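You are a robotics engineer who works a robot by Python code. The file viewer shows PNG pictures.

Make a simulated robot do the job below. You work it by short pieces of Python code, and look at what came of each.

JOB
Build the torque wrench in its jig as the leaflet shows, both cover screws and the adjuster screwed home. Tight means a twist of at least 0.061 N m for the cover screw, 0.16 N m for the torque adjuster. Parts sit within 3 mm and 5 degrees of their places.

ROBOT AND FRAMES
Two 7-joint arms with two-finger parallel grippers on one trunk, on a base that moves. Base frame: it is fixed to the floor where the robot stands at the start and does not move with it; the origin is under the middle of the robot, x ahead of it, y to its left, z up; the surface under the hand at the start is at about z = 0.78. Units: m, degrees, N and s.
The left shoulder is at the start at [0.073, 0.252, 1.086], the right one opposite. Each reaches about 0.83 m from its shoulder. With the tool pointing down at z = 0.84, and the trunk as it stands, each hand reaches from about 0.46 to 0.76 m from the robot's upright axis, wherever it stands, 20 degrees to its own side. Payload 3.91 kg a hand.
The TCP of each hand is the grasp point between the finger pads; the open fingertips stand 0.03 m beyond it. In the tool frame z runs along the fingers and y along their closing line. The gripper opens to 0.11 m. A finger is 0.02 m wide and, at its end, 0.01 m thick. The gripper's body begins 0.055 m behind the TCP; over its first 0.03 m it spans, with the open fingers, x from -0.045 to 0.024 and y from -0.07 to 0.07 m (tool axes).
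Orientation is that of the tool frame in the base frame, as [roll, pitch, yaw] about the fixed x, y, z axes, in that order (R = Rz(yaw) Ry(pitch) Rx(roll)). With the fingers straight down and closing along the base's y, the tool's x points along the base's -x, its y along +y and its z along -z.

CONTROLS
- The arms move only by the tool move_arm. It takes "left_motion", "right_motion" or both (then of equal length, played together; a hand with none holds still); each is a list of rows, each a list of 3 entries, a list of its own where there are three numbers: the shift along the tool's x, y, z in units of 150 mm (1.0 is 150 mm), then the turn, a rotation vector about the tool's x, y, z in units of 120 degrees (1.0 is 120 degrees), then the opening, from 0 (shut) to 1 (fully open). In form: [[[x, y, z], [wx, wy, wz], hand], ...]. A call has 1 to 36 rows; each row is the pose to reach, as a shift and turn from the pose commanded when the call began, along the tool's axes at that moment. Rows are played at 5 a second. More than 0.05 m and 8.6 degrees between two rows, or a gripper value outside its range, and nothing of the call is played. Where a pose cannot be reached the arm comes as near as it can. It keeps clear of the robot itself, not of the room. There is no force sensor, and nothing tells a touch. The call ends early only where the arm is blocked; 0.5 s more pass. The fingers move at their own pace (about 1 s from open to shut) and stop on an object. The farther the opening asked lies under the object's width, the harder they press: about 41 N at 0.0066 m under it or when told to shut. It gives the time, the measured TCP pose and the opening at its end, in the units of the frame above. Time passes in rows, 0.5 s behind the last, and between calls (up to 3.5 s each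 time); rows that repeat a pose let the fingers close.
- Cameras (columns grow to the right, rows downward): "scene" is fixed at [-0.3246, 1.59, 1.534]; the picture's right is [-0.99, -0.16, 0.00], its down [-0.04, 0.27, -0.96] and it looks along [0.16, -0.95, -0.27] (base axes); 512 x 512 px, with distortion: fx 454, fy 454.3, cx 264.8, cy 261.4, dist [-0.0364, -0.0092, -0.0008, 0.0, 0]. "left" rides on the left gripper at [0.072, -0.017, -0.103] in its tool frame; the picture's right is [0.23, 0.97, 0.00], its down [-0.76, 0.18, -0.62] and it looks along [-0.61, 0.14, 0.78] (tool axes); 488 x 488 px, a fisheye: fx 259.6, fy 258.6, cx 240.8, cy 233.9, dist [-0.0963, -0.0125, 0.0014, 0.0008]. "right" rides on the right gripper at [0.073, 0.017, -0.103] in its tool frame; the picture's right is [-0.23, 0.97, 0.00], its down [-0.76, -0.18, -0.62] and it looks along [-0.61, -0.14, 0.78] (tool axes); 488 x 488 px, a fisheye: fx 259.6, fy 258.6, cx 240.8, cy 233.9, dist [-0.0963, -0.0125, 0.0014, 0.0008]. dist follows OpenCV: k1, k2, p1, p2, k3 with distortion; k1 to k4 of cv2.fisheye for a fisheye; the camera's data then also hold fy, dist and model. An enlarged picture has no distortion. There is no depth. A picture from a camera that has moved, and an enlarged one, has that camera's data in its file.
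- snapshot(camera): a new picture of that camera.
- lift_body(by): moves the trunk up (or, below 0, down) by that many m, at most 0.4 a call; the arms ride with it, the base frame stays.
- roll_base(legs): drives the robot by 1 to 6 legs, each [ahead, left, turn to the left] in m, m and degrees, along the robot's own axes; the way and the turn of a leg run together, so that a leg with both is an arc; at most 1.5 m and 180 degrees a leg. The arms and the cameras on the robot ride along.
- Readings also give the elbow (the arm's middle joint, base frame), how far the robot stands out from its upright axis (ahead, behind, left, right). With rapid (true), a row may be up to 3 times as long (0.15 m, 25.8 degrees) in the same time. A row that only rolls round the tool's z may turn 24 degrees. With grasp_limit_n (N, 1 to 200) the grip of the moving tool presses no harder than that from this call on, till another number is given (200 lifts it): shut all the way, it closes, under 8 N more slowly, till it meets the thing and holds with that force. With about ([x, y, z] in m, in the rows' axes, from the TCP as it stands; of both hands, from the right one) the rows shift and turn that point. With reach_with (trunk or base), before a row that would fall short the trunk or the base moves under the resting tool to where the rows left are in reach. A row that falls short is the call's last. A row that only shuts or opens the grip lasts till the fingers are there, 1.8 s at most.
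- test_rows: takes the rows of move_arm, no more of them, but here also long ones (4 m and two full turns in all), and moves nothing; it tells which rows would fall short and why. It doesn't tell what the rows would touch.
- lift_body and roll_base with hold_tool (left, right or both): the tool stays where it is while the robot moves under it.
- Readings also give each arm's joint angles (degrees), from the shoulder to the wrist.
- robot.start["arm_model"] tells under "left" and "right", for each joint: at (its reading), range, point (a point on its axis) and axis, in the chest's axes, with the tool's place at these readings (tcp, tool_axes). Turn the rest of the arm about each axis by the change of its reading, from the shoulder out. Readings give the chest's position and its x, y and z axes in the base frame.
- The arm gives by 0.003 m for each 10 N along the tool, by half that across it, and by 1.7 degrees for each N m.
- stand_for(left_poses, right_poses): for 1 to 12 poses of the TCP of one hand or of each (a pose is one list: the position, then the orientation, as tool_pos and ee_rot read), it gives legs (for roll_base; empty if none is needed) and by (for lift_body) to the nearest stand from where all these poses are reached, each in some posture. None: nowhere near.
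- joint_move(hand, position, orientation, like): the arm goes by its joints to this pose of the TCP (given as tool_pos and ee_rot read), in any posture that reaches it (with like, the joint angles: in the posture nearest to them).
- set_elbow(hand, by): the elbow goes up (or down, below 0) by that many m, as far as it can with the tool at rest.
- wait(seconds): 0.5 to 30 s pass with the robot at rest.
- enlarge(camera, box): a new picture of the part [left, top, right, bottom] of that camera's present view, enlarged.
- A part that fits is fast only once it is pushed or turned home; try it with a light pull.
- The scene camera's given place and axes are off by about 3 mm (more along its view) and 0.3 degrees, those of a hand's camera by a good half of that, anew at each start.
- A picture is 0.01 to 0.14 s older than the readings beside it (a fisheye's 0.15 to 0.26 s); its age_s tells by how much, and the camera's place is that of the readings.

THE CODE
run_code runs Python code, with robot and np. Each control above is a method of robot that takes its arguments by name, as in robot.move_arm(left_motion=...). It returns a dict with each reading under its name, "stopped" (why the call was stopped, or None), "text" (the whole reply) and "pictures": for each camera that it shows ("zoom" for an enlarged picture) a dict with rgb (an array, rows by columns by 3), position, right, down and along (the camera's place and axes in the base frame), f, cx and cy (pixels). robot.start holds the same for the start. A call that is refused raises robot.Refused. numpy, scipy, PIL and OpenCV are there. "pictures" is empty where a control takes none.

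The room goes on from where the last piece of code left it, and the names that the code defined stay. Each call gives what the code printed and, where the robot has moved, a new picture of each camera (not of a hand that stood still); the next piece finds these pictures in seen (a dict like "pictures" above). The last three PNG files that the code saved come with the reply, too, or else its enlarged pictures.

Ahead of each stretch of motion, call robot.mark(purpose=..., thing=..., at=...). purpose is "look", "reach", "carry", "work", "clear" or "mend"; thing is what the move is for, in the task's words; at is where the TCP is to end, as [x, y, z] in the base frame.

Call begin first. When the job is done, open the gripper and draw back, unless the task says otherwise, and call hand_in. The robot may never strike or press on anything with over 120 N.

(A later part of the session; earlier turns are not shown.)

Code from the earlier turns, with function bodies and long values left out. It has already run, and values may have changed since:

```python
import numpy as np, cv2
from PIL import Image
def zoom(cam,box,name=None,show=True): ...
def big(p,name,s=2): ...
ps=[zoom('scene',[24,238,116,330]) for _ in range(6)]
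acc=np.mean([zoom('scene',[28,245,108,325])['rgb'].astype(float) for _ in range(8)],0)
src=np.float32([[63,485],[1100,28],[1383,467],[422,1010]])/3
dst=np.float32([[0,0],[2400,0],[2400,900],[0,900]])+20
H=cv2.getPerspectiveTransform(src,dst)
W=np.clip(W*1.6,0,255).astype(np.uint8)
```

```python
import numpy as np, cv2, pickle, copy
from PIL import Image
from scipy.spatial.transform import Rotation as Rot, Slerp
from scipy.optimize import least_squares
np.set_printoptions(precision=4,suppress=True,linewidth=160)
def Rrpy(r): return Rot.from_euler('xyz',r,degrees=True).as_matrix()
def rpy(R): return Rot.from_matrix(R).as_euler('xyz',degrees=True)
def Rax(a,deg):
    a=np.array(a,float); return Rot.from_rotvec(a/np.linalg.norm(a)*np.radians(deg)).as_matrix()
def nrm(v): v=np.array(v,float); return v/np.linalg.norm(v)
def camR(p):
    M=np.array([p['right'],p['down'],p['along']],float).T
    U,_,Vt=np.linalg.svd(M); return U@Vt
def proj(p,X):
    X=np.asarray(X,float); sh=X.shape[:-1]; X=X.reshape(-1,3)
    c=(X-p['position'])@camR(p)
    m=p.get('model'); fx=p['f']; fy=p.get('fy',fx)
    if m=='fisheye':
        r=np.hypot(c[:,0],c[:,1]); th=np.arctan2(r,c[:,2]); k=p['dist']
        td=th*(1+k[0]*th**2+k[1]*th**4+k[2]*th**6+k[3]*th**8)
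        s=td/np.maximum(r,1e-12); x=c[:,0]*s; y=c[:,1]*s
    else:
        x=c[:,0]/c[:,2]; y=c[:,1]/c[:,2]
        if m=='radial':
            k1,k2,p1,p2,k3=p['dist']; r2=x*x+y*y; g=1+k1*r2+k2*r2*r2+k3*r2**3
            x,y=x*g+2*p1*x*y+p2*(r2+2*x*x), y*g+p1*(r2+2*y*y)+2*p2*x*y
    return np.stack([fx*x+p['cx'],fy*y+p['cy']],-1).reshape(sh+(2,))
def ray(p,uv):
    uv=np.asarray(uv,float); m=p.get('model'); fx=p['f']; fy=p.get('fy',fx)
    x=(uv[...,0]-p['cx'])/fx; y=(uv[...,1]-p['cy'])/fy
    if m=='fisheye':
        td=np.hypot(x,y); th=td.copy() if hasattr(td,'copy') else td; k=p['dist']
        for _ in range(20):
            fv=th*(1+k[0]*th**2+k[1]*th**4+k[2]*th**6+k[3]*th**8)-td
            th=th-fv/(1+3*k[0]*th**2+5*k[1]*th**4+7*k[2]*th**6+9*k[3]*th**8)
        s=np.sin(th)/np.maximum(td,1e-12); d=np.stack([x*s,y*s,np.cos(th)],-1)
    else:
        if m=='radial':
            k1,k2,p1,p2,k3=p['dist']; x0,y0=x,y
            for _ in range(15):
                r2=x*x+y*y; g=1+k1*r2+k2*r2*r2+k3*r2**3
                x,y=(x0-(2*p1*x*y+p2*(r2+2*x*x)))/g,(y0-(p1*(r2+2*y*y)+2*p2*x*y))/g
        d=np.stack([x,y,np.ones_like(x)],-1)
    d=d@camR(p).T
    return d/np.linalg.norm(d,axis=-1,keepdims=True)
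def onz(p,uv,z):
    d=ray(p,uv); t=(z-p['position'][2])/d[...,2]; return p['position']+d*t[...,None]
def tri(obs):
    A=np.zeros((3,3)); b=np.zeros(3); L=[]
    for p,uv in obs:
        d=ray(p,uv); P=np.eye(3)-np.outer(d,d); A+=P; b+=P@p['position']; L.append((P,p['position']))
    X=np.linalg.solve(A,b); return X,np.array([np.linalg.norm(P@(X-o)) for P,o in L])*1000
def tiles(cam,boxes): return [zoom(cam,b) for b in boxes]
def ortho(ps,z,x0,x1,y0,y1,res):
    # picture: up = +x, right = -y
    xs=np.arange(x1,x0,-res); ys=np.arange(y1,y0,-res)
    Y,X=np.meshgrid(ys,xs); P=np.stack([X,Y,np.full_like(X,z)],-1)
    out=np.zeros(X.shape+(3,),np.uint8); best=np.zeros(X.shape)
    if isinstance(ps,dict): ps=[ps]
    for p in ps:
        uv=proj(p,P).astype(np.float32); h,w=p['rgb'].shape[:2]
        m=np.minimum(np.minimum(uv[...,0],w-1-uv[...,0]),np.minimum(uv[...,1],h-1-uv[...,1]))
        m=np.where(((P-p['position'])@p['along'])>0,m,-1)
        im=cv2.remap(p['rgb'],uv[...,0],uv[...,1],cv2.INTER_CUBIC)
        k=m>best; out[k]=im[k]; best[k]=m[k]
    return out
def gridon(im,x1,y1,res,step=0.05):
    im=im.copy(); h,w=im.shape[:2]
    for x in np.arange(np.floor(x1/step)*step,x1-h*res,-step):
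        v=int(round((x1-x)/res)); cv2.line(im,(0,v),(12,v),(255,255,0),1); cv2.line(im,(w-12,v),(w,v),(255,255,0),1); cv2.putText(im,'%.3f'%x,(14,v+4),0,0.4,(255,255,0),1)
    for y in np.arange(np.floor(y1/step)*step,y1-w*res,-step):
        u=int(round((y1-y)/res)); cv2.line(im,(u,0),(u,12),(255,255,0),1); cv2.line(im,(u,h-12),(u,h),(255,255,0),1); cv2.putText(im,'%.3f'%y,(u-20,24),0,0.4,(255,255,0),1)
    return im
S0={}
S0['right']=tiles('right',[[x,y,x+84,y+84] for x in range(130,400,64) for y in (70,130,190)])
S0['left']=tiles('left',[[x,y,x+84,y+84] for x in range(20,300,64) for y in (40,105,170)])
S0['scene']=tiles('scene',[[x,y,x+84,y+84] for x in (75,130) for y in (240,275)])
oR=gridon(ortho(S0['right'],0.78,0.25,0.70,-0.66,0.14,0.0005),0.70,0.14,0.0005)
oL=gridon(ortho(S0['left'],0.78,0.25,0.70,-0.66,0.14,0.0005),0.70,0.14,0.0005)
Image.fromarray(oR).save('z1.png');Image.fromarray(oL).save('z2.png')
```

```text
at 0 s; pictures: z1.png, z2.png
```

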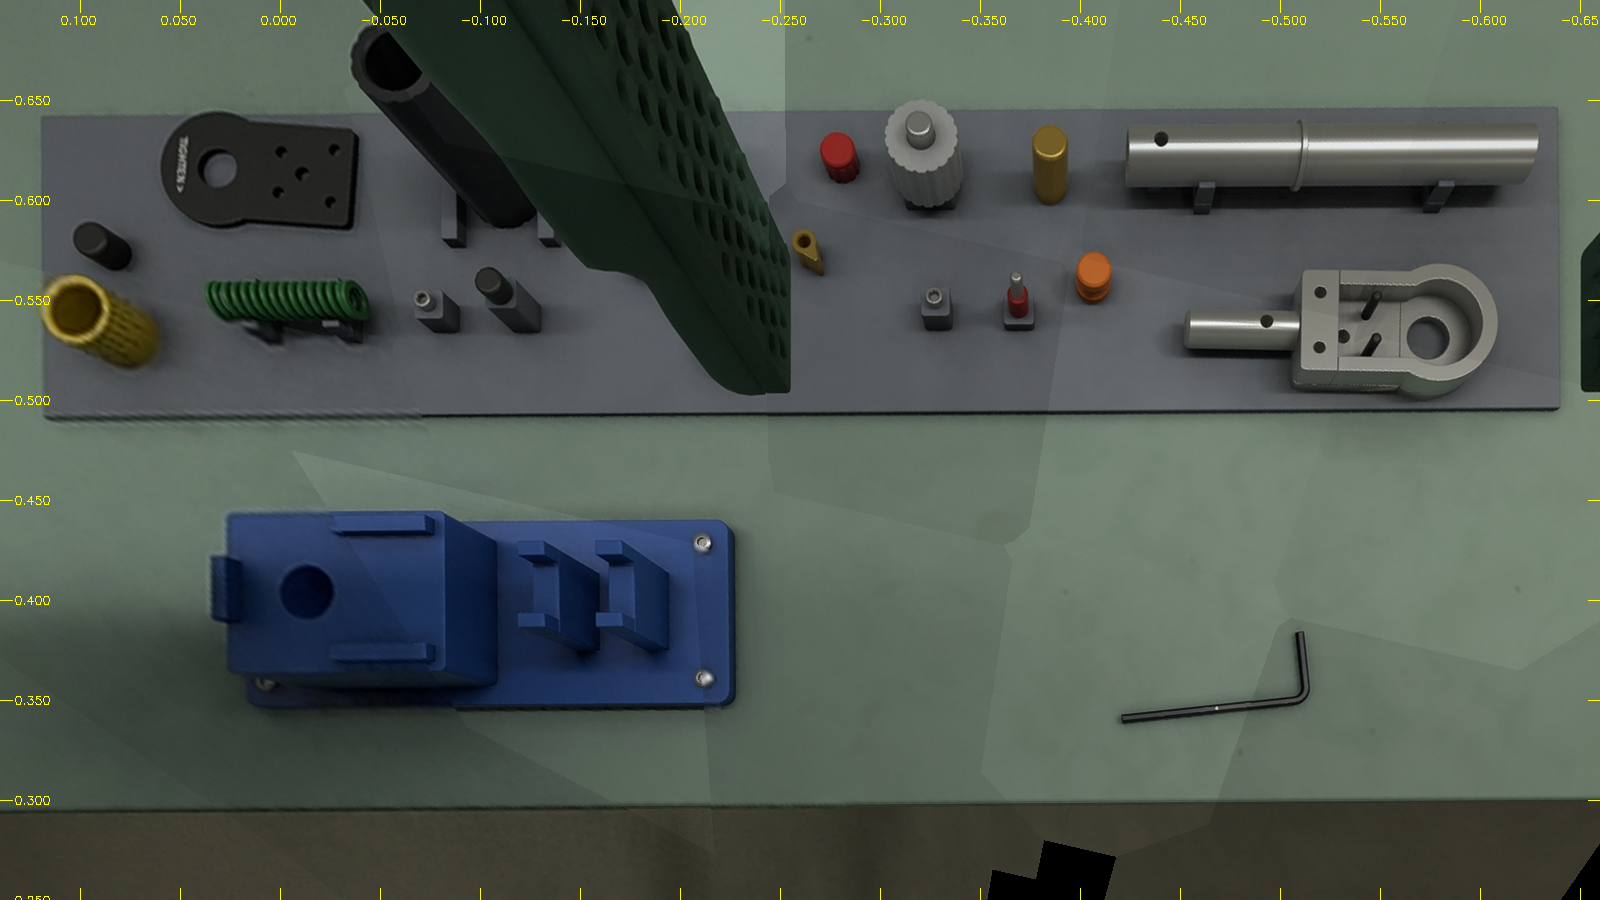

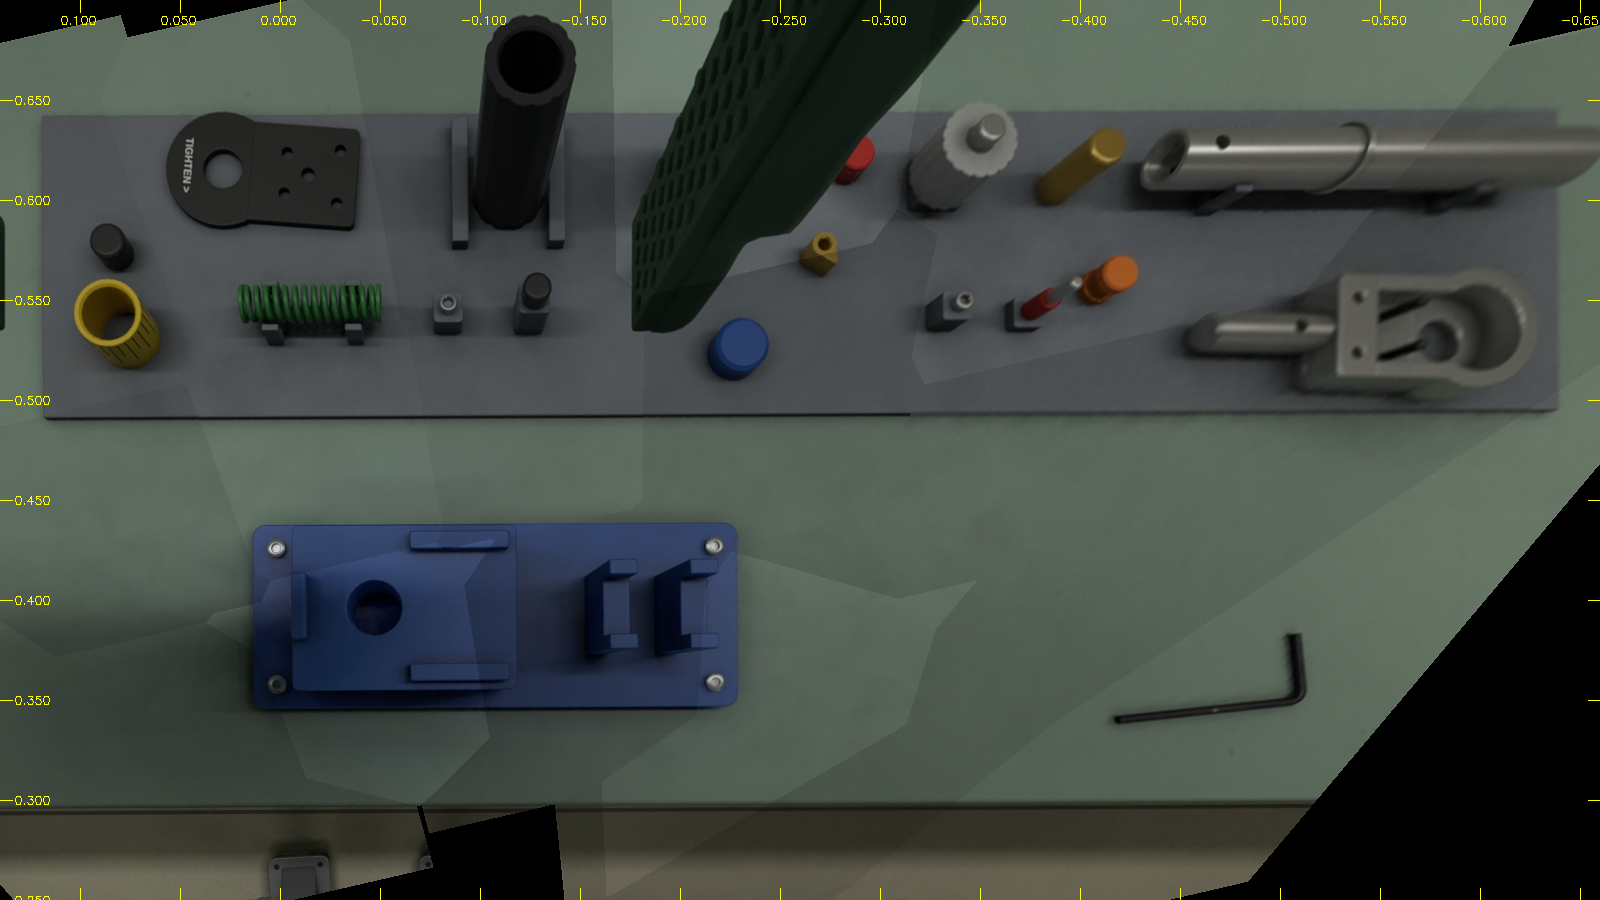

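```python
st=robot.start
def pose(r,h): return np.array(r[h+'_tool_pos'],float),Rrpy(r[h+'_ee_rot'])
for h in ('left','right'):
    p,R=pose(st,h); c=st['pictures'][h]
    print(h,st[h+'_tool_pos'],st[h+'_ee_rot'],R.T@(c['position']-p)); print(R.T@camR(c))
def planeview(ps,o,eu,ev,nu,nv,res):
    U,V=np.meshgrid(np.arange(nu)*res,np.arange(nv)*res); P=o+U[...,None]*eu+V[...,None]*ev
    out=np.zeros(U.shape+(3,),np.uint8); best=np.zeros(U.shape)
    if isinstance(ps,dict): ps=[ps]
    for p in ps:
        uv=proj(p,P).astype(np.float32); h,w=p['rgb'].shape[:2]
        m=np.minimum(np.minimum(uv[...,0],w-1-uv[...,0]),np.minimum(uv[...,1],h-1-uv[...,1]))
        m=np.where(((P-p['position'])@p['along'])>0,m,-1)
        im=cv2.remap(p['rgb'],uv[...,0],uv[...,1],cv2.INTER_CUBIC)
        k=m>best; out[k]=im[k]; best[k]=m[k]
    return out
def gam(im,g=0.55): return (255*(im/255.)**g).astype(np.uint8)
F0={}
F0['right']=tiles('right',[[85,190,185,290],[320,150,420,250]])
F0['left']=tiles('left',[[70,150,170,250],[305,190,405,290]])
ims=[]
for h in ('left','right'):
    p,R=pose(st,h)
    for i,s in enumerate((-1,1)):
        o=p+R@np.array([-0.025,s*0.055,-0.04])
        im=gam(planeview(F0[h][i],o,R[:,0],R[:,2],400,720,0.000125))
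        for x in (-0.01,0,0.01): cv2.line(im,(int((x+0.025)*8000),0),(int((x+0.025)*8000),720),(255,0,0),1)
        for z in (0,0.01,0.02,0.03): cv2.line(im,(0,int((z+0.04)*8000)),(400,int((z+0.04)*8000)),(255,0,0),1)
        ims.append(im)
Image.fromarray(np.hstack(ims)).save('z1.png')
big(zoom('scene',[105,275,165,335]),'z2.png')
Image.fromarray(np.hstack([gam(F0[h][i]['rgb']) for h in ('left','right') for i in (0,1)])).save('z3.png')
```

```text
left [0.4299, -0.0548, 1.0534] [-180.0, 0.0, 180.0] [ 0.0739 -0.0164 -0.1023]
[[ 0.2256 -0.7624 -0.6065]
 [ 0.9742  0.1763  0.1407]
 [-0.0003 -0.6226  0.7825]]
right [0.3482, -0.4077, 1.1488] [-179.9, 0.0, 179.9] [ 0.0711  0.016  -0.1042]
[[-0.2237 -0.7609 -0.6091]
 [ 0.9747 -0.1748 -0.1395]
 [-0.0003 -0.6249  0.7807]]
at 0 s; pictures: z1.png, z2.png, z3.png
```

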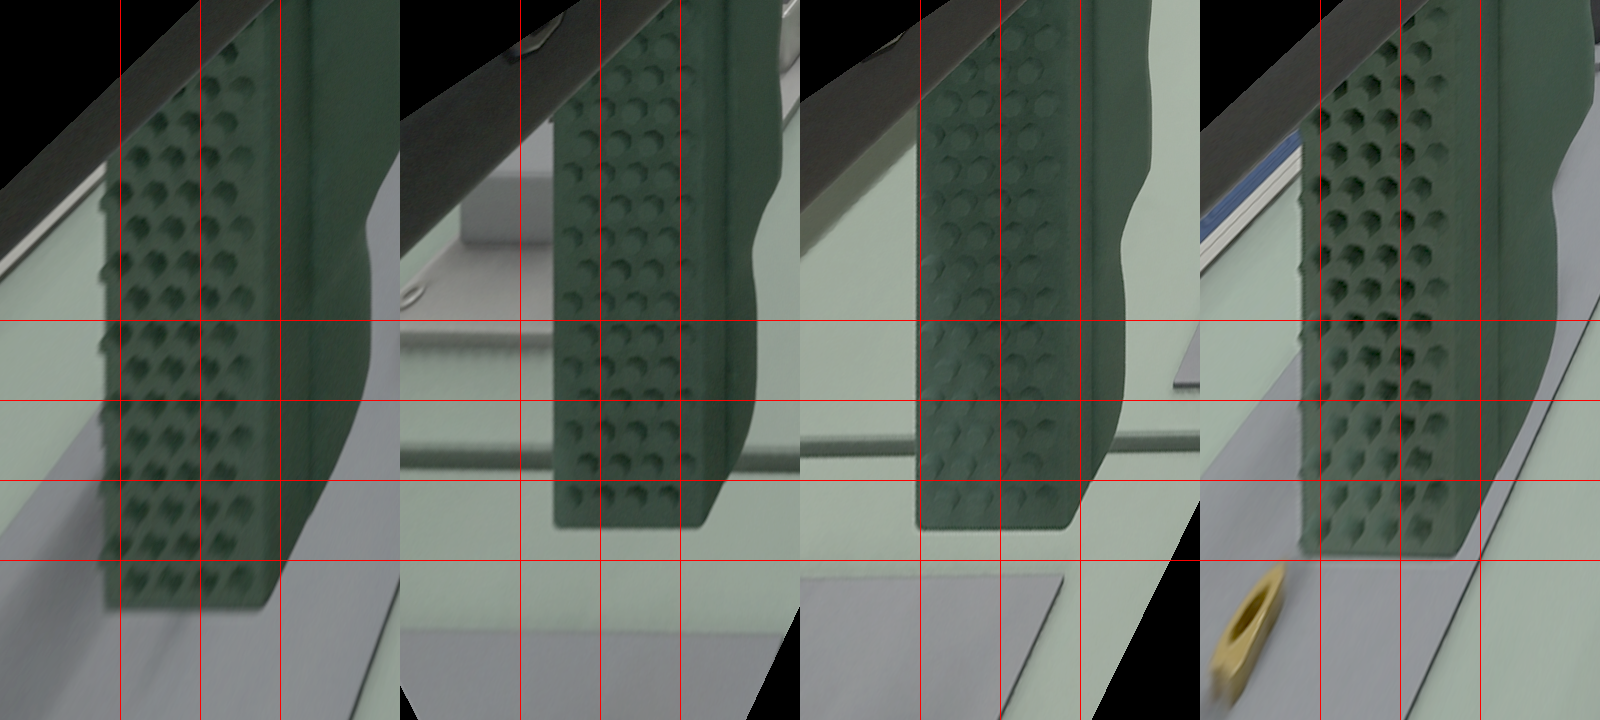

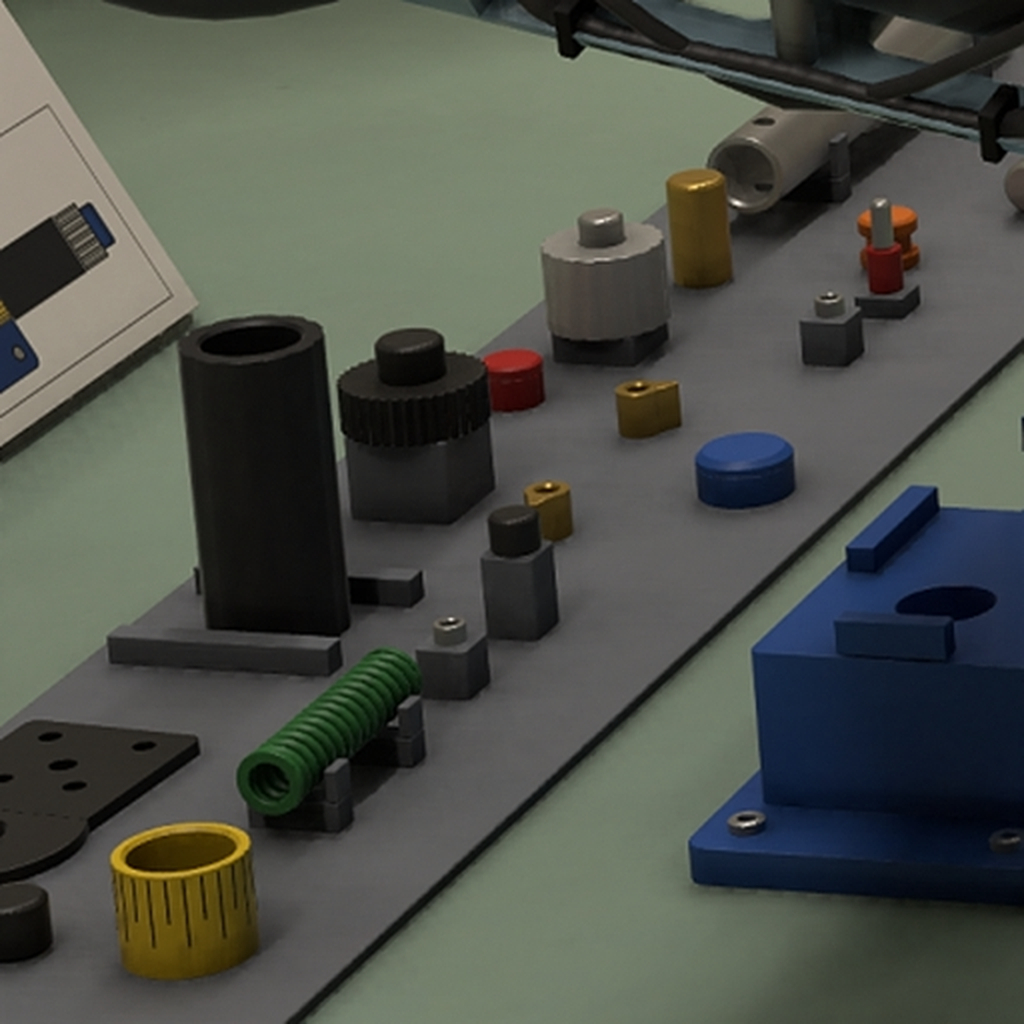

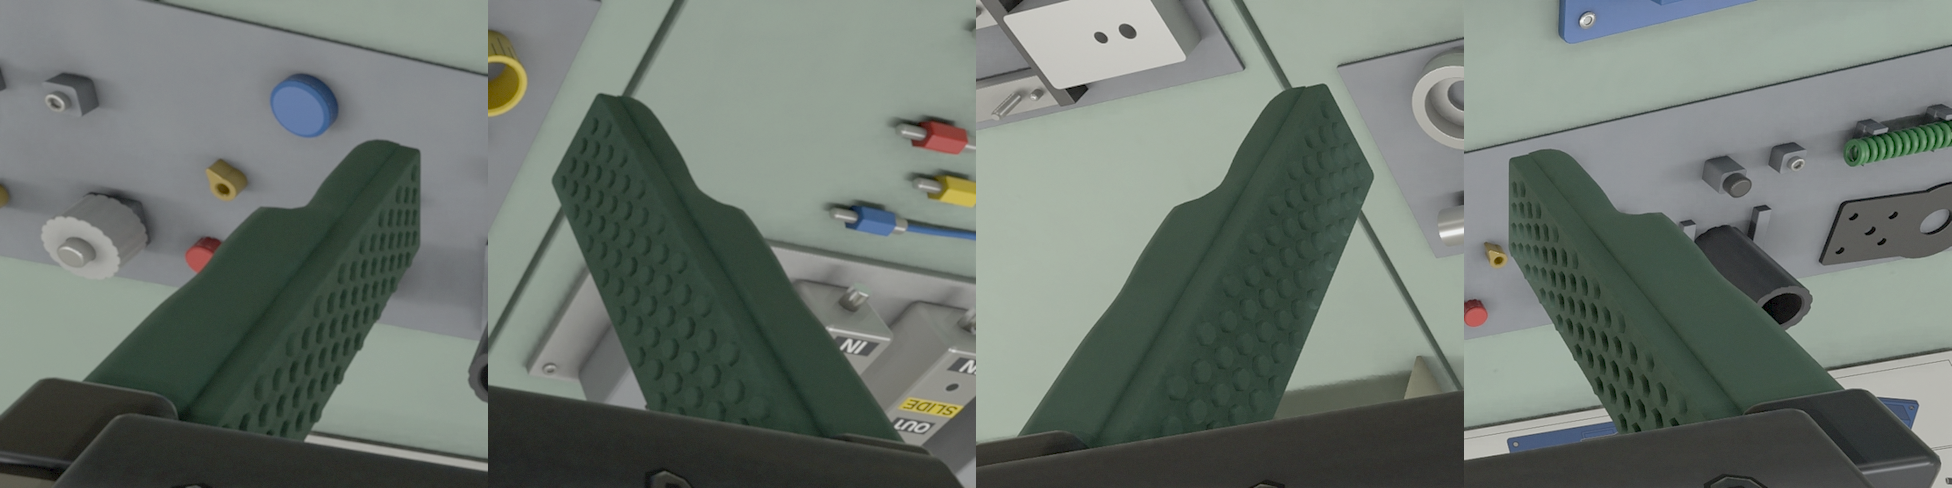

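```python
def o2w(u,v,z=0.78): return np.array([0.70-v*0.0005,0.14-u*0.0005,z])
def tri2(uvR,uvL):
    obs=[]
    for h,uv in (('right',uvR),('left',uvL)):
        c=st['pictures'][h]; obs.append((c,proj(c,o2w(*uv))))
    return tri(obs)
pts={'matFL':((42,116),(42,116)),'matNL':((44,417),(44,416)),'matNR':((1560,408),(1557,409)),'matFR':((1558,107),(1556,109)),
'bolt_far_R':((703,542),(714,545)),'bolt_near_R':((704,678),(715,682)),'jighole':((307,591),(375,607)),
'screwB':((422,298),(447,302)),'pin':((488,279),(537,286)),'screwA':((934,295),(964,299)),'sel':((1016,276),(1076,284)),
'roller':((1094,268),(1121,272)),'plunger':((1050,141),(1108,145)),'adjtop':((918,122),(992,126)),'pawlA':((804,240),(824,243)),
'collar':((76,305),(108,311)),'spacer':((89,237),(106,240)),'coverhole':((217,167),(223,168)),'grip':((391,60),(531,61)),
'headh1':((1320,292),(1360,296)),'headh2':((1319,347),(1358,352)),'tanghole':((1267,321),(1302,326)),'tubehole':((1161,139),(1223,142)),
'sadfar':((609,547),(705,566)),'sadnear':((609,619),(706,640))}
for k,(a,b) in pts.items(): print(k,*tri2(a,b))
AM=st['arm_model']
def chestT(r):
    T=np.eye(4); T[:3,:3]=np.array(r['chest axes']).T; T[:3,3]=r['chest position']; return T
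def fk(h,q,C,full=False):
    m=AM[h]; T=C.copy(); J=[];P=[]
    for i in range(7):
        a=nrm(m['axis'][i]); p=np.array(m['point'][i])
        J.append(T[:3,:3]@a); P.append(T[:3,:3]@p+T[:3,3])
        R=Rot.from_rotvec(a*np.radians(q[i]-m['at'][i])).as_matrix(); E=np.eye(4); E[:3,:3]=R; E[:3,3]=p-R@p; T=T@E
    pos=T[:3,:3]@np.array(m['tcp'])+T[:3,3]; R=T[:3,:3]@np.array(m['tool_axes']).T
    return (pos,R,np.array(J),np.array(P)) if full else (pos,R)
for h in ('left','right'):
    p,R,J,P=fk(h,st[h+'_joint angles'],chestT(st),True); print(p,rpy(R)); print(P)
```

```text
matFL [0.642 0.119 0.78 ] [0. 0.]
matNL [0.4917 0.118  0.7801] [0.2379 0.2379]
matNR [ 0.4962 -0.6405  0.7788] [0.2836 0.2836]
matFR [ 0.6464 -0.6391  0.7795] [0.3971 0.3971]
bolt_far_R [ 0.4264 -0.2142  0.7873] [0.2693 0.2693]
bolt_near_R [ 0.3593 -0.2147  0.7874] [0.3832 0.3832]
jighole [ 0.3918 -0.0505  0.8263] [0.2606 0.2606]
screwB [ 0.5404 -0.083   0.7975] [0.3761 0.3761]
pin [ 0.5405 -0.1237  0.8122] [0.6263 0.6263]
screwA [ 0.5418 -0.3294  0.7977] [0.3769 0.3769]
sel [ 0.5411 -0.3696  0.8131] [0.8092 0.8092]
roller [ 0.556  -0.4065  0.7954] [0.4851 0.4851]
plunger [ 0.6053 -0.3854  0.8116] [0.5208 0.5208]
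adjtop [ 0.6071 -0.3253  0.8208] [0.5178 0.5178]
pawlA [ 0.5715 -0.2655  0.7925] [0.383 0.383]
collar [0.5324 0.0755 0.8053] [0.5473 0.5473]
spacer [0.5723 0.0813 0.7936] [0.3645 0.3645]
coverhole [0.613  0.0273 0.7846] [0.1562 0.1562]
grip [ 0.6017 -0.1137  0.8618] [0.3111 0.3111]
headh1 [ 0.5415 -0.5143  0.8008] [0.2967 0.2967]
headh2 [ 0.5153 -0.5139  0.8004] [0.3919 0.3919]
tanghole [ 0.5285 -0.4894  0.7988] [0.5034 0.5034]
tubehole [ 0.6058 -0.4371  0.8125] [0.3357 0.3357]
sadfar [ 0.4083 -0.1915  0.8362] [0.4277 0.4277]
sadnear [ 0.3766 -0.1917  0.8367] [0.2663 0.2663]
[ 0.4279 -0.0542  1.0535] [-179.964    -0.0413  179.9899]
[[ 0.0725  0.1818  1.0867]
 [ 0.0725  0.2518  1.0867]
 [ 0.1716  0.2547  1.0979]
 [ 0.4027  0.2335  1.1344]
 [ 0.4311  0.142   1.1716]
 [ 0.4281 -0.0541  1.2436]
 [ 0.428  -0.0542  1.1886]]
[ 0.3489 -0.4072  1.1507] [-179.9055    0.1813 -179.9519]
[[ 0.0725 -0.1822  1.0867]
 [ 0.0725 -0.2522  1.0867]
 [ 0.0678 -0.3404  1.1333]
 [ 0.0835 -0.5405  1.2552]
 [ 0.1743 -0.513   1.2946]
 [ 0.3483 -0.4069  1.3406]
 [ 0.3484 -0.407   1.2856]]
at 0 s; pictures: none, as the robot has not moved
```

```python
LIM=np.array(AM['left']['range'])
def ik(h,p,R,C,q0,it=60,wmid=0.15):
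    q=np.array(q0,float); mid=LIM.mean(1); half=(LIM[:,1]-LIM[:,0])/2
    for k in range(it):
        pp,RR,A,P=fk(h,q,C,True)
        e=np.r_[p-pp,Rot.from_matrix(R@RR.T).as_rotvec()*0.3]
        J=np.vstack([np.cross(A,pp-P).T,A.T*0.3])
        Ji=J.T@np.linalg.inv(J@J.T+1e-5*np.eye(6))
        g=-((q-mid)/half)**7*wmid*(1 if k<it-8 else 0)
        dq=Ji@e+(np.eye(7)-Ji@J)@g
        m=np.abs(dq).max()
        if m>0.3: dq*=0.3/m
        q=np.clip(q+np.degrees(dq),LIM[:,0],LIM[:,1])
    pp,RR,A,P=fk(h,q,C,True)
    err=np.linalg.norm(p-pp)+0.3*np.linalg.norm(Rot.from_matrix(R@RR.T).as_rotvec())
    return q,err,np.minimum(q-LIM[:,0],LIM[:,1]-q).min(),P[3]
R0=np.diag([-1.,1,-1])
def Rd(yaw=0,tilt=0):
    # fingers down; yaw about base z (0: camera on the robot's side); tilt>0: camera side lower
    return Rax([0,0,1],yaw)@R0@Rax([0,1,0],-tilt)
def Rins(a):  # pointing +y, a degrees down, camera on top
    return Rd(-90,0)@np.eye(3) if False else np.array([[0,np.sin(np.radians(a)),np.cos(np.radians(a))],np.cross([0,np.cos(np.radians(a)),-np.sin(np.radians(a))],[0,np.sin(np.radians(a)),np.cos(np.radians(a))]),[0,np.cos(np.radians(a)),-np.sin(np.radians(a))]]).T
print(Rd(0,20)); print(Rins(90)); print(Rd(-90))
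K=[('right','head',[0.528,-0.535,0.82],Rd(90)),('right','head2',[0.392,-0.09,0.87],Rd(-90)),
('right','gear',[0.61,-0.19,0.85],Rd(0)),('right','gear2',[0.392,-0.05,0.87],Rd(0)),
('right','tube',[0.606,-0.55,0.82],Rd(-90)),('right','tube2',[0.392,-0.26,0.855],Rd(-90)),('right','tube3',[0.392,-0.32,0.855],Rd(-90)),
('right','ins',[0.392,-0.36,0.846],Rins(20)),('right','ins2',[0.392,-0.45,0.85],Rins(20)),('right','ins45',[0.392,-0.25,0.86],Rins(45)),
('right','adj+',[0.392,-0.34,0.845],Rax([0,1,0],40)@Rd(-90)),('right','adj-',[0.382,-0.34,0.845],Rax([0,1,0],-65)@Rd(-90)),
('right','grip',[0.60,-0.114,0.88],Rd(0,20)),('right','spacer',[0.572,0.08,0.82],Rd(0,20)),
('left','cover',[0.613,0.0,0.812],Rd(90)),('left','cover2',[0.392,-0.08,0.88],Rd(90)),('left','pin',[0.54,-0.124,0.835],Rd(0)),('left','pin2',[0.392,-0.13,0.885],Rd(0)),
('left','spring',[0.54,-0.03,0.82],Rd(90)),('left','ins',[0.392,-0.36,0.86],Rd(90))]
C0=chestT(st)
for b in [(0,0),(-0.04,-0.15),(-0.06,-0.1),(-0.03,-0.05),(-0.05,-0.2)]:
    C=C0.copy(); C[:2,3]+=b; print(b)
    for h,n,p,R in K:
        best=None
        for q0 in ([90,30,-30,80,60,-70,0],[60,40,0,80,90,-80,90],[70,20,-20,80,30,-60,-90]):
            q,e,m,el=ik(h,np.array(p),R,C,q0,40)
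            if best is None or (e<1e-3)*m-e*100>best[0]: best=((e<1e-3)*m-e*100,q,e,m,el)
        print('  ',h,n,best[1].round(0),round(best[2],3),round(best[3]),best[4].round(2))
```

```text
)
   right head [ 87.  65. -54.  76.  76. -91. -83.] 0.0 24 [ 0.22 -0.54  1.01]
   right head2 [ 122.   31.  -96.  123.   88.  -85. -172.] 0.03 0 [ 0.37 -0.4   1.09]
   right gear [107.  29. -76.  75.  77. -95.  45.] 0.0 20 [ 0.37 -0.39  1.02]
   right gear2 [116.  24. -90. 119.  85. -91.  95.] 0.0 24 [ 0.39 -0.36  1.06]
   right tube [ 97.  46. -48.  44.  61. -94.  81.] 0.0 21 [ 0.31 -0.48  1.  ]
   right tube2 [  86.   59.  -59.  131.   77. -102.  156.] 0.0 13 [ 0.24 -0.52  0.99]
   right tube3 [ 80.  68. -52. 129.  79. -98. 145.] 0.0 15 [ 0.19 -0.55  1.01]
   right ins [ 25.  54.   8.  99. 125. -90.  97.] 0.0 25 [ 0.08 -0.53  0.89]
   right ins2 [ 28.  63.   6.  82. 133. -99.  85.] 0.0 16 [ 0.09 -0.55  0.94]
   right ins45 [ 40.  55.  -7. 123.  98. -84. 128.] 0.0 21 [ 0.13 -0.52  0.9 ]
   right adj+ [ 118.   58. -102.   99.  113. -106.  133.] 0.0 9 [ 0.27 -0.52  1.07]
   right adj- [  42.   92.  -61.  144.  -29.  -62. -165.] 0.069 0 [ 0.09 -0.59  1.07]
   right grip [105.  26. -73.  93.  58. -91.  62.] 0.0 24 [ 0.37 -0.37  1.01]
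   right spacer [102.  -3. -79.  72.  49. -88.  72.] 0.0 20 [ 0.39 -0.2   0.98]
   left cover [100.  -3. -64.  52.  57. -97. 138.] 0.0 18 [0.39 0.21 0.98]
   left cover2 [ 121.    1.  -93.   99.   90.  -87. -172.] 0.0 0 [0.41 0.23 1.09]
   left pin [109. -14. -82.  51.  75. -91.  65.] 0.0 9 [0.38 0.14 1.03]
   left pin2 [119.  -8. -90.  89.  88. -90.  97.] 0.0 15 [0.4  0.18 1.07]
   left spring [  97.    1.  -68.   73.   61. -101.  154.] 0.0 14 [0.38 0.23 0.96]
   left ins [108. -23. -79.  33.  68. -94. 170.] 0.425 0 [0.36 0.09 1.03]
(-0.04, -0.15)
   right head [ 96.  53. -66.  83.  75. -92. -63.] 0.0 23 [ 0.24 -0.65  1.01]
   right head2 [  94.   -1.  -66.   95.   63. -114.  172.] 0.01 0 [ 0.33 -0.37  0.95]
   right gear [110.  -0. -73.  43.  70. -93.  41.] 0.0 22 [ 0.36 -0.37  1.03]
   right gear2 [116.  -3. -89.  88.  85. -91.  90.] 0.0 20 [ 0.36 -0.36  1.06]
   right tube [ 98.  37. -56.  54.  64. -95. 101.] 0.0 20 [ 0.3  -0.58  1.  ]
   right tube2 [  97.   31.  -71.  116.   75. -104.  170.] 0.0 2 [ 0.31 -0.55  0.98]
   right tube3 [  96.   41.  -69.  120.   76. -102.  164.] 0.0 8 [ 0.28 -0.6   0.99]
   right ins [ 40.  40.  -8. 109. 108. -80. 113.] 0.0 35 [ 0.1  -0.61  0.84]
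   right ins2 [ 37.  48.  -1. 100. 118. -86. 104.] 0.0 29 [ 0.09 -0.65  0.87]
   right ins45 [ 57.  29. -26. 120.  76. -90. 145.] 0.0 24 [ 0.19 -0.55  0.83]
   right adj+ [ 118.   35. -103.   90.  121.  -99.  144.] 0.0 16 [ 0.32 -0.57  1.07]
   right adj- [ 110.   46. -124.  144.  -10.  -98. -159.] 0.018 0 [ 0.27 -0.62  1.03]
   right grip [109.  -1. -75.  62.  55. -88.  60.] 0.0 22 [ 0.36 -0.37  1.03]
   right spacer [115. -23. -68.   2.  49. -63.  42.] 0.346 0 [ 0.33 -0.25  1.07]
   left cover [100.  14. -62.  55.  61. -96. 125.] 0.0 19 [0.35 0.15 0.98]
   left cover2 [ 102.   24.  -72.  113.   78. -105.  172.] 0.012 0 [0.33 0.21 0.99]
   left pin [108.   9. -80.  70.  75. -93.  59.] 0.0 22 [0.36 0.13 1.02]
   left pin2 [118.  18. -89. 107.  88. -91.  89.] 0.0 24 [0.36 0.18 1.07]
   left spring [ 99.  21. -69.  80.  67. -98. 143.] 0.0 17 [0.33 0.2  0.98]
   left ins [104. -23. -76.  59.  66. -99. 170.] 0.028 0 [ 0.32 -0.06  1.01]
(-0.06, -0.1)
   right head [ 97.  52. -64.  72.  74. -92. -73.] 0.0 23 [ 0.23 -0.6   1.01]
   right head2 [  99.    9.  -70.   99.   70. -108.  172.] 0.002 0 [ 0.33 -0.38  0.97]
   right gear [110.   3. -70.  41.  68. -94.  35.] 0.0 21 [ 0.34 -0.34  1.03]
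   right gear2 [115.   6. -89.  93.  85. -91.  87.] 0.0 24 [ 0.35 -0.36  1.06]
   right tube [103.  31. -50.  33.  56. -93.  86.] 0.0 22 [ 0.3  -0.5   1.01]
   right tube2 [  97.   39.  -69.  116.   76. -102.  162.] 0.0 10 [ 0.27 -0.54  0.99]
   right tube3 [ 99.  49. -71. 118.  78. -98. 155.] 0.0 17 [ 0.24 -0.58  1.01]
   right ins [ 43.  44.  -6. 100. 113. -84. 108.] 0.0 31 [ 0.09 -0.58  0.86]
   right ins2 [ 43.  52.  -4.  89. 122. -91.  98.] 0.0 24 [ 0.08 -0.61  0.89]
   right ins45 [ 62.  42. -30. 116.  87. -82. 138.] 0.0 28 [ 0.17 -0.56  0.88]
   right adj+ [ 120.   38. -105.   86.  119. -102.  136.] 0.0 13 [ 0.29 -0.54  1.07]
   right adj- [ 108.   60. -119.  144.  -13.  -84. -164.] 0.002 0 [ 0.19 -0.63  1.03]
   right grip [108.   5. -72.  64.  54. -88.  55.] 0.0 27 [ 0.34 -0.35  1.02]
   right spacer [170. -23. -15.   2. 101. -34. -72.] 1.435 0 [ 0.19 -0.22  1.34]
   left cover [103.   1. -59.  38.  56. -93. 120.] 0.0 22 [0.34 0.13 1.  ]
   left cover2 [ 102.   15.  -72.  103.   75. -107.  172.] 0.005 0 [0.33 0.21 0.99]
   left pin [108.  -2. -78.  54.  72. -93.  54.] 0.0 21 [0.34 0.11 1.02]
   left pin2 [118.   9. -89.  96.  87. -91.  87.] 0.0 24 [0.35 0.18 1.07]
   left spring [100.  11. -67.  68.  64. -99. 141.] 0.0 16 [0.33 0.19 0.98]
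   left ins [111. -23. -81.  39.  74. -93. 163.] 0.201 0 [ 0.3  -0.01  1.04]
(-0.03, -0.05)
   right head [ 92.  59. -59.  75.  75. -92. -78.] 0.0 23 [ 0.22 -0.57  1.01]
   right head2 [  96.   18.  -68.  112.   72. -111.  172.] 0.02 0 [ 0.34 -0.38  0.96]
   right gear [108.  17. -74.  62.  74. -95.  42.] 0.0 20 [ 0.36 -0.37  1.02]
   right gear2 [116.  15. -89. 106.  85. -91.  92.] 0.0 24 [ 0.37 -0.36  1.06]
   right tube [ 99.  39. -50.  41.  60. -94.  85.] 0.0 21 [ 0.3  -0.5   1.01]
   right tube2 [  94.   49.  -66.  124.   77. -102.  160.] 0.0 12 [ 0.26 -0.53  0.99]
   right tube3 [ 92.  59. -64. 124.  78. -99. 151.] 0.0 16 [ 0.22 -0.57  1.  ]
   right ins [ 34.  49.   1. 100. 119. -87. 103.] 0.0 28 [ 0.09 -0.56  0.87]
   right ins2 [ 35.  58.   1.  86. 127. -95.  92.] 0.0 20 [ 0.09 -0.58  0.91]
   right ins45 [ 51.  46. -17. 120.  91. -86. 134.] 0.0 24 [ 0.15 -0.53  0.87]
   right adj+ [ 119.   48. -104.   93.  116. -103.  135.] 0.0 12 [ 0.29 -0.53  1.07]
   right adj- [  86.   77. -100.  144.  -20.  -72. -171.] 0.051 0 [ 0.12 -0.62  1.02]
   right grip [106.  16. -73.  80.  56. -90.  59.] 0.0 25 [ 0.36 -0.37  1.01]
   right spacer [104. -16. -79.  49.  50. -82.  64.] 0.0 7 [ 0.34 -0.18  1.  ]
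   left cover [101.   1. -62.  47.  57. -95. 130.] 0.0 20 [0.36 0.18 0.99]
   left cover2 [  94.    4.  -65.  102.   66. -115.  172.] 0.025 0 [0.35 0.2  0.95]
   left pin [109.  -8. -80.  54.  74. -92.  60.] 0.0 15 [0.36 0.13 1.02]
   left pin2 [118.   1. -89.  94.  88. -91.  93.] 0.0 24 [0.38 0.18 1.07]
   left spring [  99.    7.  -68.   72.   63. -100.  148.] 0.0 15 [0.36 0.21 0.97]
   left ins [107. -23. -75.  36.  65. -95. 166.] 0.32 0 [0.33 0.05 1.02]
(-0.05, -0.2)
   right head [ 99.  47. -70.  83.  75. -92. -57.] 0.0 23 [ 0.25 -0.68  1.01]
   right head2 [  96.   -9.  -67.   83.   61. -111.  171.] 0.0 1 [ 0.32 -0.37  0.96]
   right gear [113. -18. -66.  14.  63. -89.  30.] 0.003 5 [ 0.33 -0.32  1.06]
   right gear2 [115. -12. -88.  74.  84. -91.  86.] 0.0 11 [ 0.34 -0.35  1.06]
   right tube [ 99.  32. -58.  54.  63. -95. 106.] 0.0 20 [ 0.3  -0.61  0.99]
   right tube2 [  97.   22.  -71.  110.   72. -106.  171.] 0.0 1 [ 0.32 -0.55  0.97]
   right tube3 [  98.   32.  -71.  115.   75. -104.  168.] 0.0 4 [ 0.3  -0.61  0.98]
   right ins [ 43.  32. -10. 110. 100. -80. 119.] 0.0 34 [ 0.11 -0.62  0.81]
   right ins2 [ 41.  44.  -6. 103. 113. -83. 110.] 0.0 32 [ 0.09 -0.68  0.85]
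   right ins45 [ 63.  25. -34. 117.  73. -86. 149.] 0.0 23 [ 0.21 -0.58  0.84]
   right adj+ [ 118.   27. -103.   85.  122.  -98.  146.] 0.0 17 [ 0.33 -0.58  1.07]
   right adj- [ 18.   1. -28. 141. -29. -68. 110.] 0.0 3 [-0.03 -0.45  0.76]
   right grip [111. -13. -75.  45.  55. -84.  56.] 0.0 10 [ 0.34 -0.35  1.04]
   right spacer [102. -18. -64.  27.  30. -83.  62.] 0.382 5 [ 0.32 -0.32  1.  ]
   left cover [100.  18. -61.  53.  61. -96. 119.] 0.0 19 [0.33 0.13 0.99]
   left cover2 [ 104.   33.  -74.  116.   80. -102.  169.] 0.0 3 [0.31 0.21 1.01]
   left pin [107.  16. -79.  73.  75. -93.  56.] 0.0 22 [0.34 0.11 1.01]
   left pin2 [117.  26. -88. 111.  87. -92.  85.] 0.0 23 [0.33 0.17 1.07]
   left spring [ 99.  27. -68.  80.  68. -98. 138.] 0.0 17 [0.31 0.18 0.98]
   left ins [  95.  -18.  -65.   72.   54. -110.  167.] 0.0 5 [ 0.3  -0.08  0.96]
at 0 s; pictures: none, as the robot has not moved
```

```python
CMD={h:(np.array(st[h+'_tool_pos'],float),Rrpy(st[h+'_ee_rot']),1.0) for h in ('left','right')}
def mkrows(h,L):
    p0,Rr,_=CMD[h]; rows=[]
    for p,R,g in L:
        rows.append([list(map(float,Rr.T@(np.array(p)-p0)/0.15)),list(map(float,np.degrees(Rot.from_matrix(Rr.T@R).as_rotvec())/120)),float(g)])
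    return rows
def test(h,L,b=(0,0,0)):
    r=robot.test_rows(**{h+'_motion':mkrows(h,[(np.array(p)-b,R,1.0) for p,R in L])}); return r['text']
for b in [(0,0,0),(-0.05,-0.04,0)]:
    b=np.array(b); print('base',b)
    print('head',test('right',[([0.528,-0.535,0.92],Rd(-90)),([0.528,-0.535,0.82],Rd(-90)),([0.45,-0.3,0.95],Rd(0)),([0.392,-0.09,0.92],Rd(90)),([0.392,-0.09,0.865],Rd(90))],b))
    print('tube',test('right',[([0.606,-0.55,0.92],Rd(-90)),([0.606,-0.55,0.82],Rd(-90)),([0.392,-0.32,0.90],Rd(-90)),([0.392,-0.32,0.855],Rd(-90)),([0.392,-0.25,0.855],Rd(-90))],b))
    print('tube+',test('right',[([0.606,-0.55,0.92],Rd(90)),([0.606,-0.55,0.82],Rd(90)),([0.392,-0.32,0.90],Rd(90)),([0.392,-0.32,0.855],Rd(90)),([0.392,-0.25,0.855],Rd(90))],b))
    print('spacer',test('right',[([0.572,0.08,0.92],Rd(30,20)),([0.572,0.08,0.82],Rd(30,20)),([0.5,-0.2,0.95],Rd(-30,20)),([0.392,-0.38,0.9],Rins(45)),([0.392,-0.36,0.846],Rins(20))],b))
    print('adj',test('right',[([0.392,-0.34,0.92],Rd(90)),([0.392,-0.34,0.85],Rd(90)),([0.402,-0.34,0.85],Rax([0,1,0],40)@Rd(90)),([0.382,-0.34,0.85],Rax([0,1,0],-20)@Rd(90)),([0.382,-0.34,0.85],Rax([0,1,0],-40)@Rd(90)),([0.382,-0.34,0.85],Rax([0,1,0],-60)@Rd(90))],b))
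    print('cover',test('left',[([0.613,0.0,0.9],Rd(-90)),([0.613,0.0,0.812],Rd(-90)),([0.392,-0.08,0.92],Rd(-90)),([0.392,-0.08,0.88],Rd(-90))],b))
    print('gearL',test('left',[([0.61,-0.19,0.95],Rd(0)),([0.61,-0.19,0.85],Rd(0)),([0.392,-0.05,0.92],Rd(0)),([0.392,-0.05,0.87],Rd(0))],b))
```

```text
base [0 0 0]
head right hand would fall short: row 4, 5 (row 4: the arm would meet the other arm; short by 0.079 m and 33.0 degrees; the last pose is in reach with the trunk moved by 0.05 m; with reach_with the robot looks for a place from which the rows are in reach)
tube every row is in reach
tube+ every row is in reach
spacer right hand would fall short: row 1, 2, 3 (row 1: the arm would meet the other arm; short by 0.255 m and 16.0 degrees; another posture of the arm reaches the last pose; with reach_with the robot looks for a place from which the rows are in reach)
adj right hand would fall short: row 5, 6 (row 5: joint 4 at its end (1 is at the shoulder); short by 0.002 m and 16.0 degrees; the last pose is in reach with the trunk moved by 0.05 m; with reach_with the robot looks for a place from which the rows are in reach)
cover every row is in reach
gearL left hand would fall short: row 1, 2, 3 (row 1: the arm would meet the robot's body; short by 0.12 m and 0.0 degrees; another posture of the arm reaches the last pose; with reach_with the robot looks for a place from which the rows are in reach)
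base [-0.05 -0.04  0.  ]
head right hand would fall short: row 4, 5 (row 4: the arm would meet the other arm; short by 0.107 m and 44.0 degrees; the last pose is in reach with the trunk moved by 0.05 m; with reach_with the robot looks for a place from which the rows are in reach)
tube every row is in reach
tube+ every row is in reach
spacer right hand would fall short: row 1, 2, 3, 4, 5 (row 1: the arm would meet the other arm; short by 0.297 m and 17.0 degrees; another posture of the arm reaches the last pose; with reach_with the robot looks for a place from which the rows are in reach)
adj right hand would fall short: row 6 (row 6: joint 4 at its end (1 is at the shoulder); short by 0.001 m and 20.0 degrees; the last pose is in reach with the trunk moved by 0.05 m; with reach_with the robot looks for a place from which the rows are in reach)
cover every row is in reach
gearL left hand would fall short: row 1, 2, 3 (row 1: the arm would meet the robot's body; short by 0.123 m and 0.0 degrees; another posture of the arm reaches the last pose; with reach_with the robot looks for a place from which the rows are in reach)
at 0 s; pictures: scene
```

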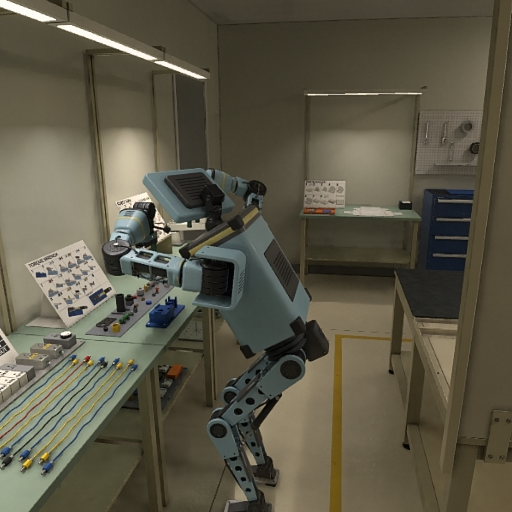

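```python
def Rlook(az,el,roll=0):
    # tool z along azimuth az (deg), el deg below level, camera on top
    z=np.array([np.cos(np.radians(az))*np.cos(np.radians(el)),np.sin(np.radians(az))*np.cos(np.radians(el)),-np.sin(np.radians(el))])
    x=nrm(np.array([0,0,1.])-z*z[2]); y=np.cross(z,x)
    return np.array([x,y,z]).T@Rax([0,0,1],roll)
def test2(LL,LR,b=(0,0,0)):
    n=max(len(LL),len(LR)); LL=LL+[LL[-1]]*(n-len(LL)); LR=LR+[LR[-1]]*(n-len(LR))
    return robot.test_rows(left_motion=mkrows('left',[(np.array(p)-b,R,1.0) for p,R in LL]),right_motion=mkrows('right',[(np.array(p)-b,R,1.0) for p,R in LR]))['text']
pk=[([0.45,0.08,1.02],Rlook(-50,60)),([0.43,0.13,0.92],Rlook(-95,20))]
r0=[CMD['right'][:2]]*2
for b in [(0,0,0),(-0.04,0,0),(-0.06,-0.02,0)]:
    b=np.array(b); print('base',b)
    C=C0.copy(); C[:3,3]+=b
    q=st['left_joint angles']
    for p,R in pk: q,e,m,el=ik('left',np.array(p),R,C,q); print(q.round(),e,m,el)
    print('head',test2(pk,r0+[([0.528,-0.535,0.92],Rd(-90)),([0.528,-0.535,0.82],Rd(-90)),([0.45,-0.3,0.95],Rd(0)),([0.392,-0.09,0.92],Rd(90)),([0.392,-0.09,0.865],Rd(90))],b))
    print('spacer',test2(pk,r0+[([0.55,-0.2,0.95],Rd(30,0)),([0.572,0.08,0.92],Rd(30,20)),([0.572,0.08,0.82],Rd(30,20)),([0.5,-0.2,0.95],Rd(-30,20)),([0.392,-0.38,0.9],Rins(45)),([0.392,-0.36,0.846],Rins(20))],b))
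    print('cover',test2(pk,r0+[([0.55,-0.2,0.95],Rd(45,0)),([0.613,0.0,0.9],Rd(90)),([0.613,0.0,0.812],Rd(90)),([0.392,-0.08,0.92],Rd(90)),([0.392,-0.08,0.88],Rd(90))],b))
    print('gear',test2(pk,r0+[([0.61,-0.19,0.95],Rd(0)),([0.61,-0.19,0.85],Rd(0)),([0.392,-0.05,0.92],Rd(0)),([0.392,-0.05,0.87],Rd(0)),([0.38,-0.11,0.88],Rd(0)),([0.38,-0.11,0.88],Rd(120))],b))
    print('tube',test2(pk,r0+[([0.606,-0.55,0.92],Rd(-90)),([0.606,-0.55,0.82],Rd(-90)),([0.392,-0.32,0.90],Rd(-90)),([0.392,-0.32,0.855],Rd(-90)),([0.392,-0.25,0.855],Rd(-90))],b))
```

```text
0.4404 0.8446]
head left hand would fall short: row 1, 2 (row 1: joint 1, 7 at its end (1 is at the shoulder); short by 0.028 m and 28.0 degrees; another posture of the arm reaches the last pose; with reach_with the robot looks for a place from which the rows are in reach)
right hand would fall short: row 6, 7 (row 6: joint 2 at its end (1 is at the shoulder); short by 0.014 m and 6.0 degrees; the last pose is in reach with the trunk moved by 0.05 m; with reach_with the robot looks for a place from which the rows are in reach)
spacer left hand would fall short: row 1, 2 (row 1: joint 1, 7 at its end (1 is at the shoulder); short by 0.028 m and 28.0 degrees; another posture of the arm reaches the last pose; with reach_with the robot looks for a place from which the rows are in reach)
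right hand would fall short: row 4, 5, 6 (row 4: joint 2 at its end (1 is at the shoulder); short by 0.234 m and 16.0 degrees; another posture of the arm reaches the last pose; with reach_with the robot looks for a place from which the rows are in reach)
cover left hand would fall short: row 1, 2 (row 1: joint 1, 7 at its end (1 is at the shoulder); short by 0.028 m and 28.0 degrees; another posture of the arm reaches the last pose; with reach_with the robot looks for a place from which the rows are in reach)
right hand would fall short: row 4, 5, 6, 7 (row 4: joint 2 at its end (1 is at the shoulder); short by 0.183 m and 38.0 degrees; the last pose is in reach with the trunk moved by 0.05 m; with reach_with the robot looks for a place from which the rows are in reach)
gear left hand would fall short: row 1, 2 (row 1: joint 1, 7 at its end (1 is at the shoulder); short by 0.028 m and 28.0 degrees; another posture of the arm reaches the last pose; with reach_with the robot looks for a place from which the rows are in reach)
right hand would fall short: row 3, 4, 5, 6, 7 (row 3: joint 2 at its end (1 is at the shoulder); short by 0.026 m and 0.0 degrees; the last pose is in reach with the trunk moved by 0.05 m; with reach_with the robot looks for a place from which the rows are in reach)
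tube left hand would fall short: row 1, 2 (row 1: joint 1, 7 at its end (1 is at the shoulder); short by 0.028 m and 28.0 degrees; another posture of the arm reaches the last pose; with reach_with the robot looks for a place from which the rows are in reach)
base [-0.04  0.    0.  ]
[  83.    2.  -20.  119.   44. -115.  172.] 0.16881991510484354 0.0 [0.3133 0.2514 0.9056]
[ 60.  34. -20. 107. 105. -80. 127.] 2.510769368234371e-16 35.083433686771926 [0.1937 0.4274 0.8525]
head left hand would fall short: row 1, 2 (row 1: joint 1, 7 at its end (1 is at the shoulder); short by 0.024 m and 21.0 degrees; another posture of the arm reaches the last pose; with reach_with the robot looks for a place from which the rows are in reach)
right hand would fall short: row 6, 7 (row 6: joint 2 at its end (1 is at the shoulder); short by 0.022 m and 9.0 degrees; the last pose is in reach with the trunk moved by 0.05 m; with reach_with the robot looks for a place from which the rows are in reach)
spacer left hand would fall short: row 1, 2 (row 1: joint 1, 7 at its end (1 is at the shoulder); short by 0.024 m and 21.0 degrees; another posture of the arm reaches the last pose; with reach_with the robot looks for a place from which the rows are in reach)
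right hand would fall short: row 4, 5, 6, 8 (row 4: joint 2 at its end (1 is at the shoulder); short by 0.281 m and 20.0 degrees; another posture of the arm reaches the last pose; with reach_with the robot looks for a place from which the rows are in reach)
cover left hand would fall short: row 1, 2 (row 1: joint 1, 7 at its end (1 is at the shoulder); short by 0.024 m and 21.0 degrees; another posture of the arm reaches the last pose; with reach_with the robot looks for a place from which the rows are in reach)
right hand would fall short: row 4, 5, 6, 7 (row 4: joint 2 at its end (1 is at the shoulder); short by 0.215 m and 46.0 degrees; the last pose is in reach with the trunk moved by 0.1 m; with reach_with the robot looks for a place from which the rows are in reach)
gear left hand would fall short: row 1, 2 (row 1: joint 1, 7 at its end (1 is at the shoulder); short by 0.024 m and 21.0 degrees; another posture of the arm reaches the last pose; with reach_with the robot looks for a place from which the rows are in reach)
right hand would fall short: row 3, 4, 5, 6, 7 (row 3: joint 2 at its end (1 is at the shoulder); short by 0.063 m and 0.0 degrees; the last pose is in reach with the trunk moved by 0.1 m; with reach_with the robot looks for a place from which the rows are in reach)
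tube left hand would fall short: row 1, 2 (row 1: joint 1, 7 at its end (1 is at the shoulder); short by 0.024 m and 21.0 degrees; another posture of the arm reaches the last pose; with reach_with the robot looks for a place from which the rows are in reach)
right hand would fall short: row 3, 4 (row 3: joint 2 at its end (1 is at the shoulder); short by 0.009 m and 2.0 degrees; another posture of the arm reaches the last pose; with reach_with the robot looks for a place from which the rows are in reach)
base [-0.06 -0.02  0.  ]
[  84.    6.  -19.  115.   48. -115.  172.] 0.1322659870432619 0.0 [0.2959 0.2584 0.9117]
[ 62.  35. -20. 102. 108. -81. 123.] 2.1672100397098402e-16 33.50790311994116 [0.1822 0.4139 0.8638]
head left hand would fall short: row 1, 2 (row 1: joint 1, 7 at its end (1 is at the shoulder); short by 0.021 m and 16.0 degrees; another posture of the arm reaches the last pose; with reach_with the robot looks for a place from which the rows are in reach)
right hand would fall short: row 6, 7 (row 6: joint 2 at its end (1 is at the shoulder); short by 0.051 m and 20.0 degrees; the last pose is in reach with the trunk moved by 0.05 m; with reach_with the robot looks for a place from which the rows are in reach)
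spacer left hand would fall short: row 1, 2 (row 1: joint 1, 7 at its end (1 is at the shoulder); short by 0.021 m and 16.0 degrees; another posture of the arm reaches the last pose; with reach_with the robot looks for a place from which the rows are in reach)
right hand would fall short: row 3, 4, 5, 6, 8 (row 3: joint 2 at its end (1 is at the shoulder); short by 0.035 m and 3.0 degrees; another posture of the arm reaches the last pose; with reach_with the robot looks for a place from which the rows are in reach)
cover left hand would fall short: row 1, 2 (row 1: joint 1, 7 at its end (1 is at the shoulder); short by 0.021 m and 16.0 degrees; another posture of the arm reaches the last pose; with reach_with the robot looks for a place from which the rows are in reach)
right hand would fall short: row 3, 4, 5, 6, 7 (row 3: joint 2 at its end (1 is at the shoulder); short by 0.036 m and 4.0 degrees; the last pose is in reach with the trunk moved by 0.05 m; with reach_with the robot looks for a place from which the rows are in reach)
gear left hand would fall short: row 1, 2 (row 1: joint 1, 7 at its end (1 is at the shoulder); short by 0.021 m and 16.0 degrees; another posture of the arm reaches the last pose; with reach_with the robot looks for a place from which the rows are in reach)
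right hand would fall short: row 3, 4, 5, 6, 7, 8 (row 3: joint 2 at its end (1 is at the shoulder); short by 0.098 m and 0.0 degrees; the last pose is in reach with the trunk moved by 0.1 m; with reach_with the robot looks for a place from which the rows are in reach)
tube left hand would fall short: row 1, 2 (row 1: joint 1, 7 at its end (1 is at the shoulder); short by 0.021 m and 16.0 degrees; another posture of the arm reaches the last pose; with reach_with the robot looks for a place from which the rows are in reach)
right hand would fall short: row 3, 4 (row 3: joint 2 at its end (1 is at the shoulder); short by 0.022 m and 5.0 degrees; another posture of the arm reaches the last pose; with reach_with the robot looks for a place from which the rows are in reach)
at 0 s; pictures: scene
```

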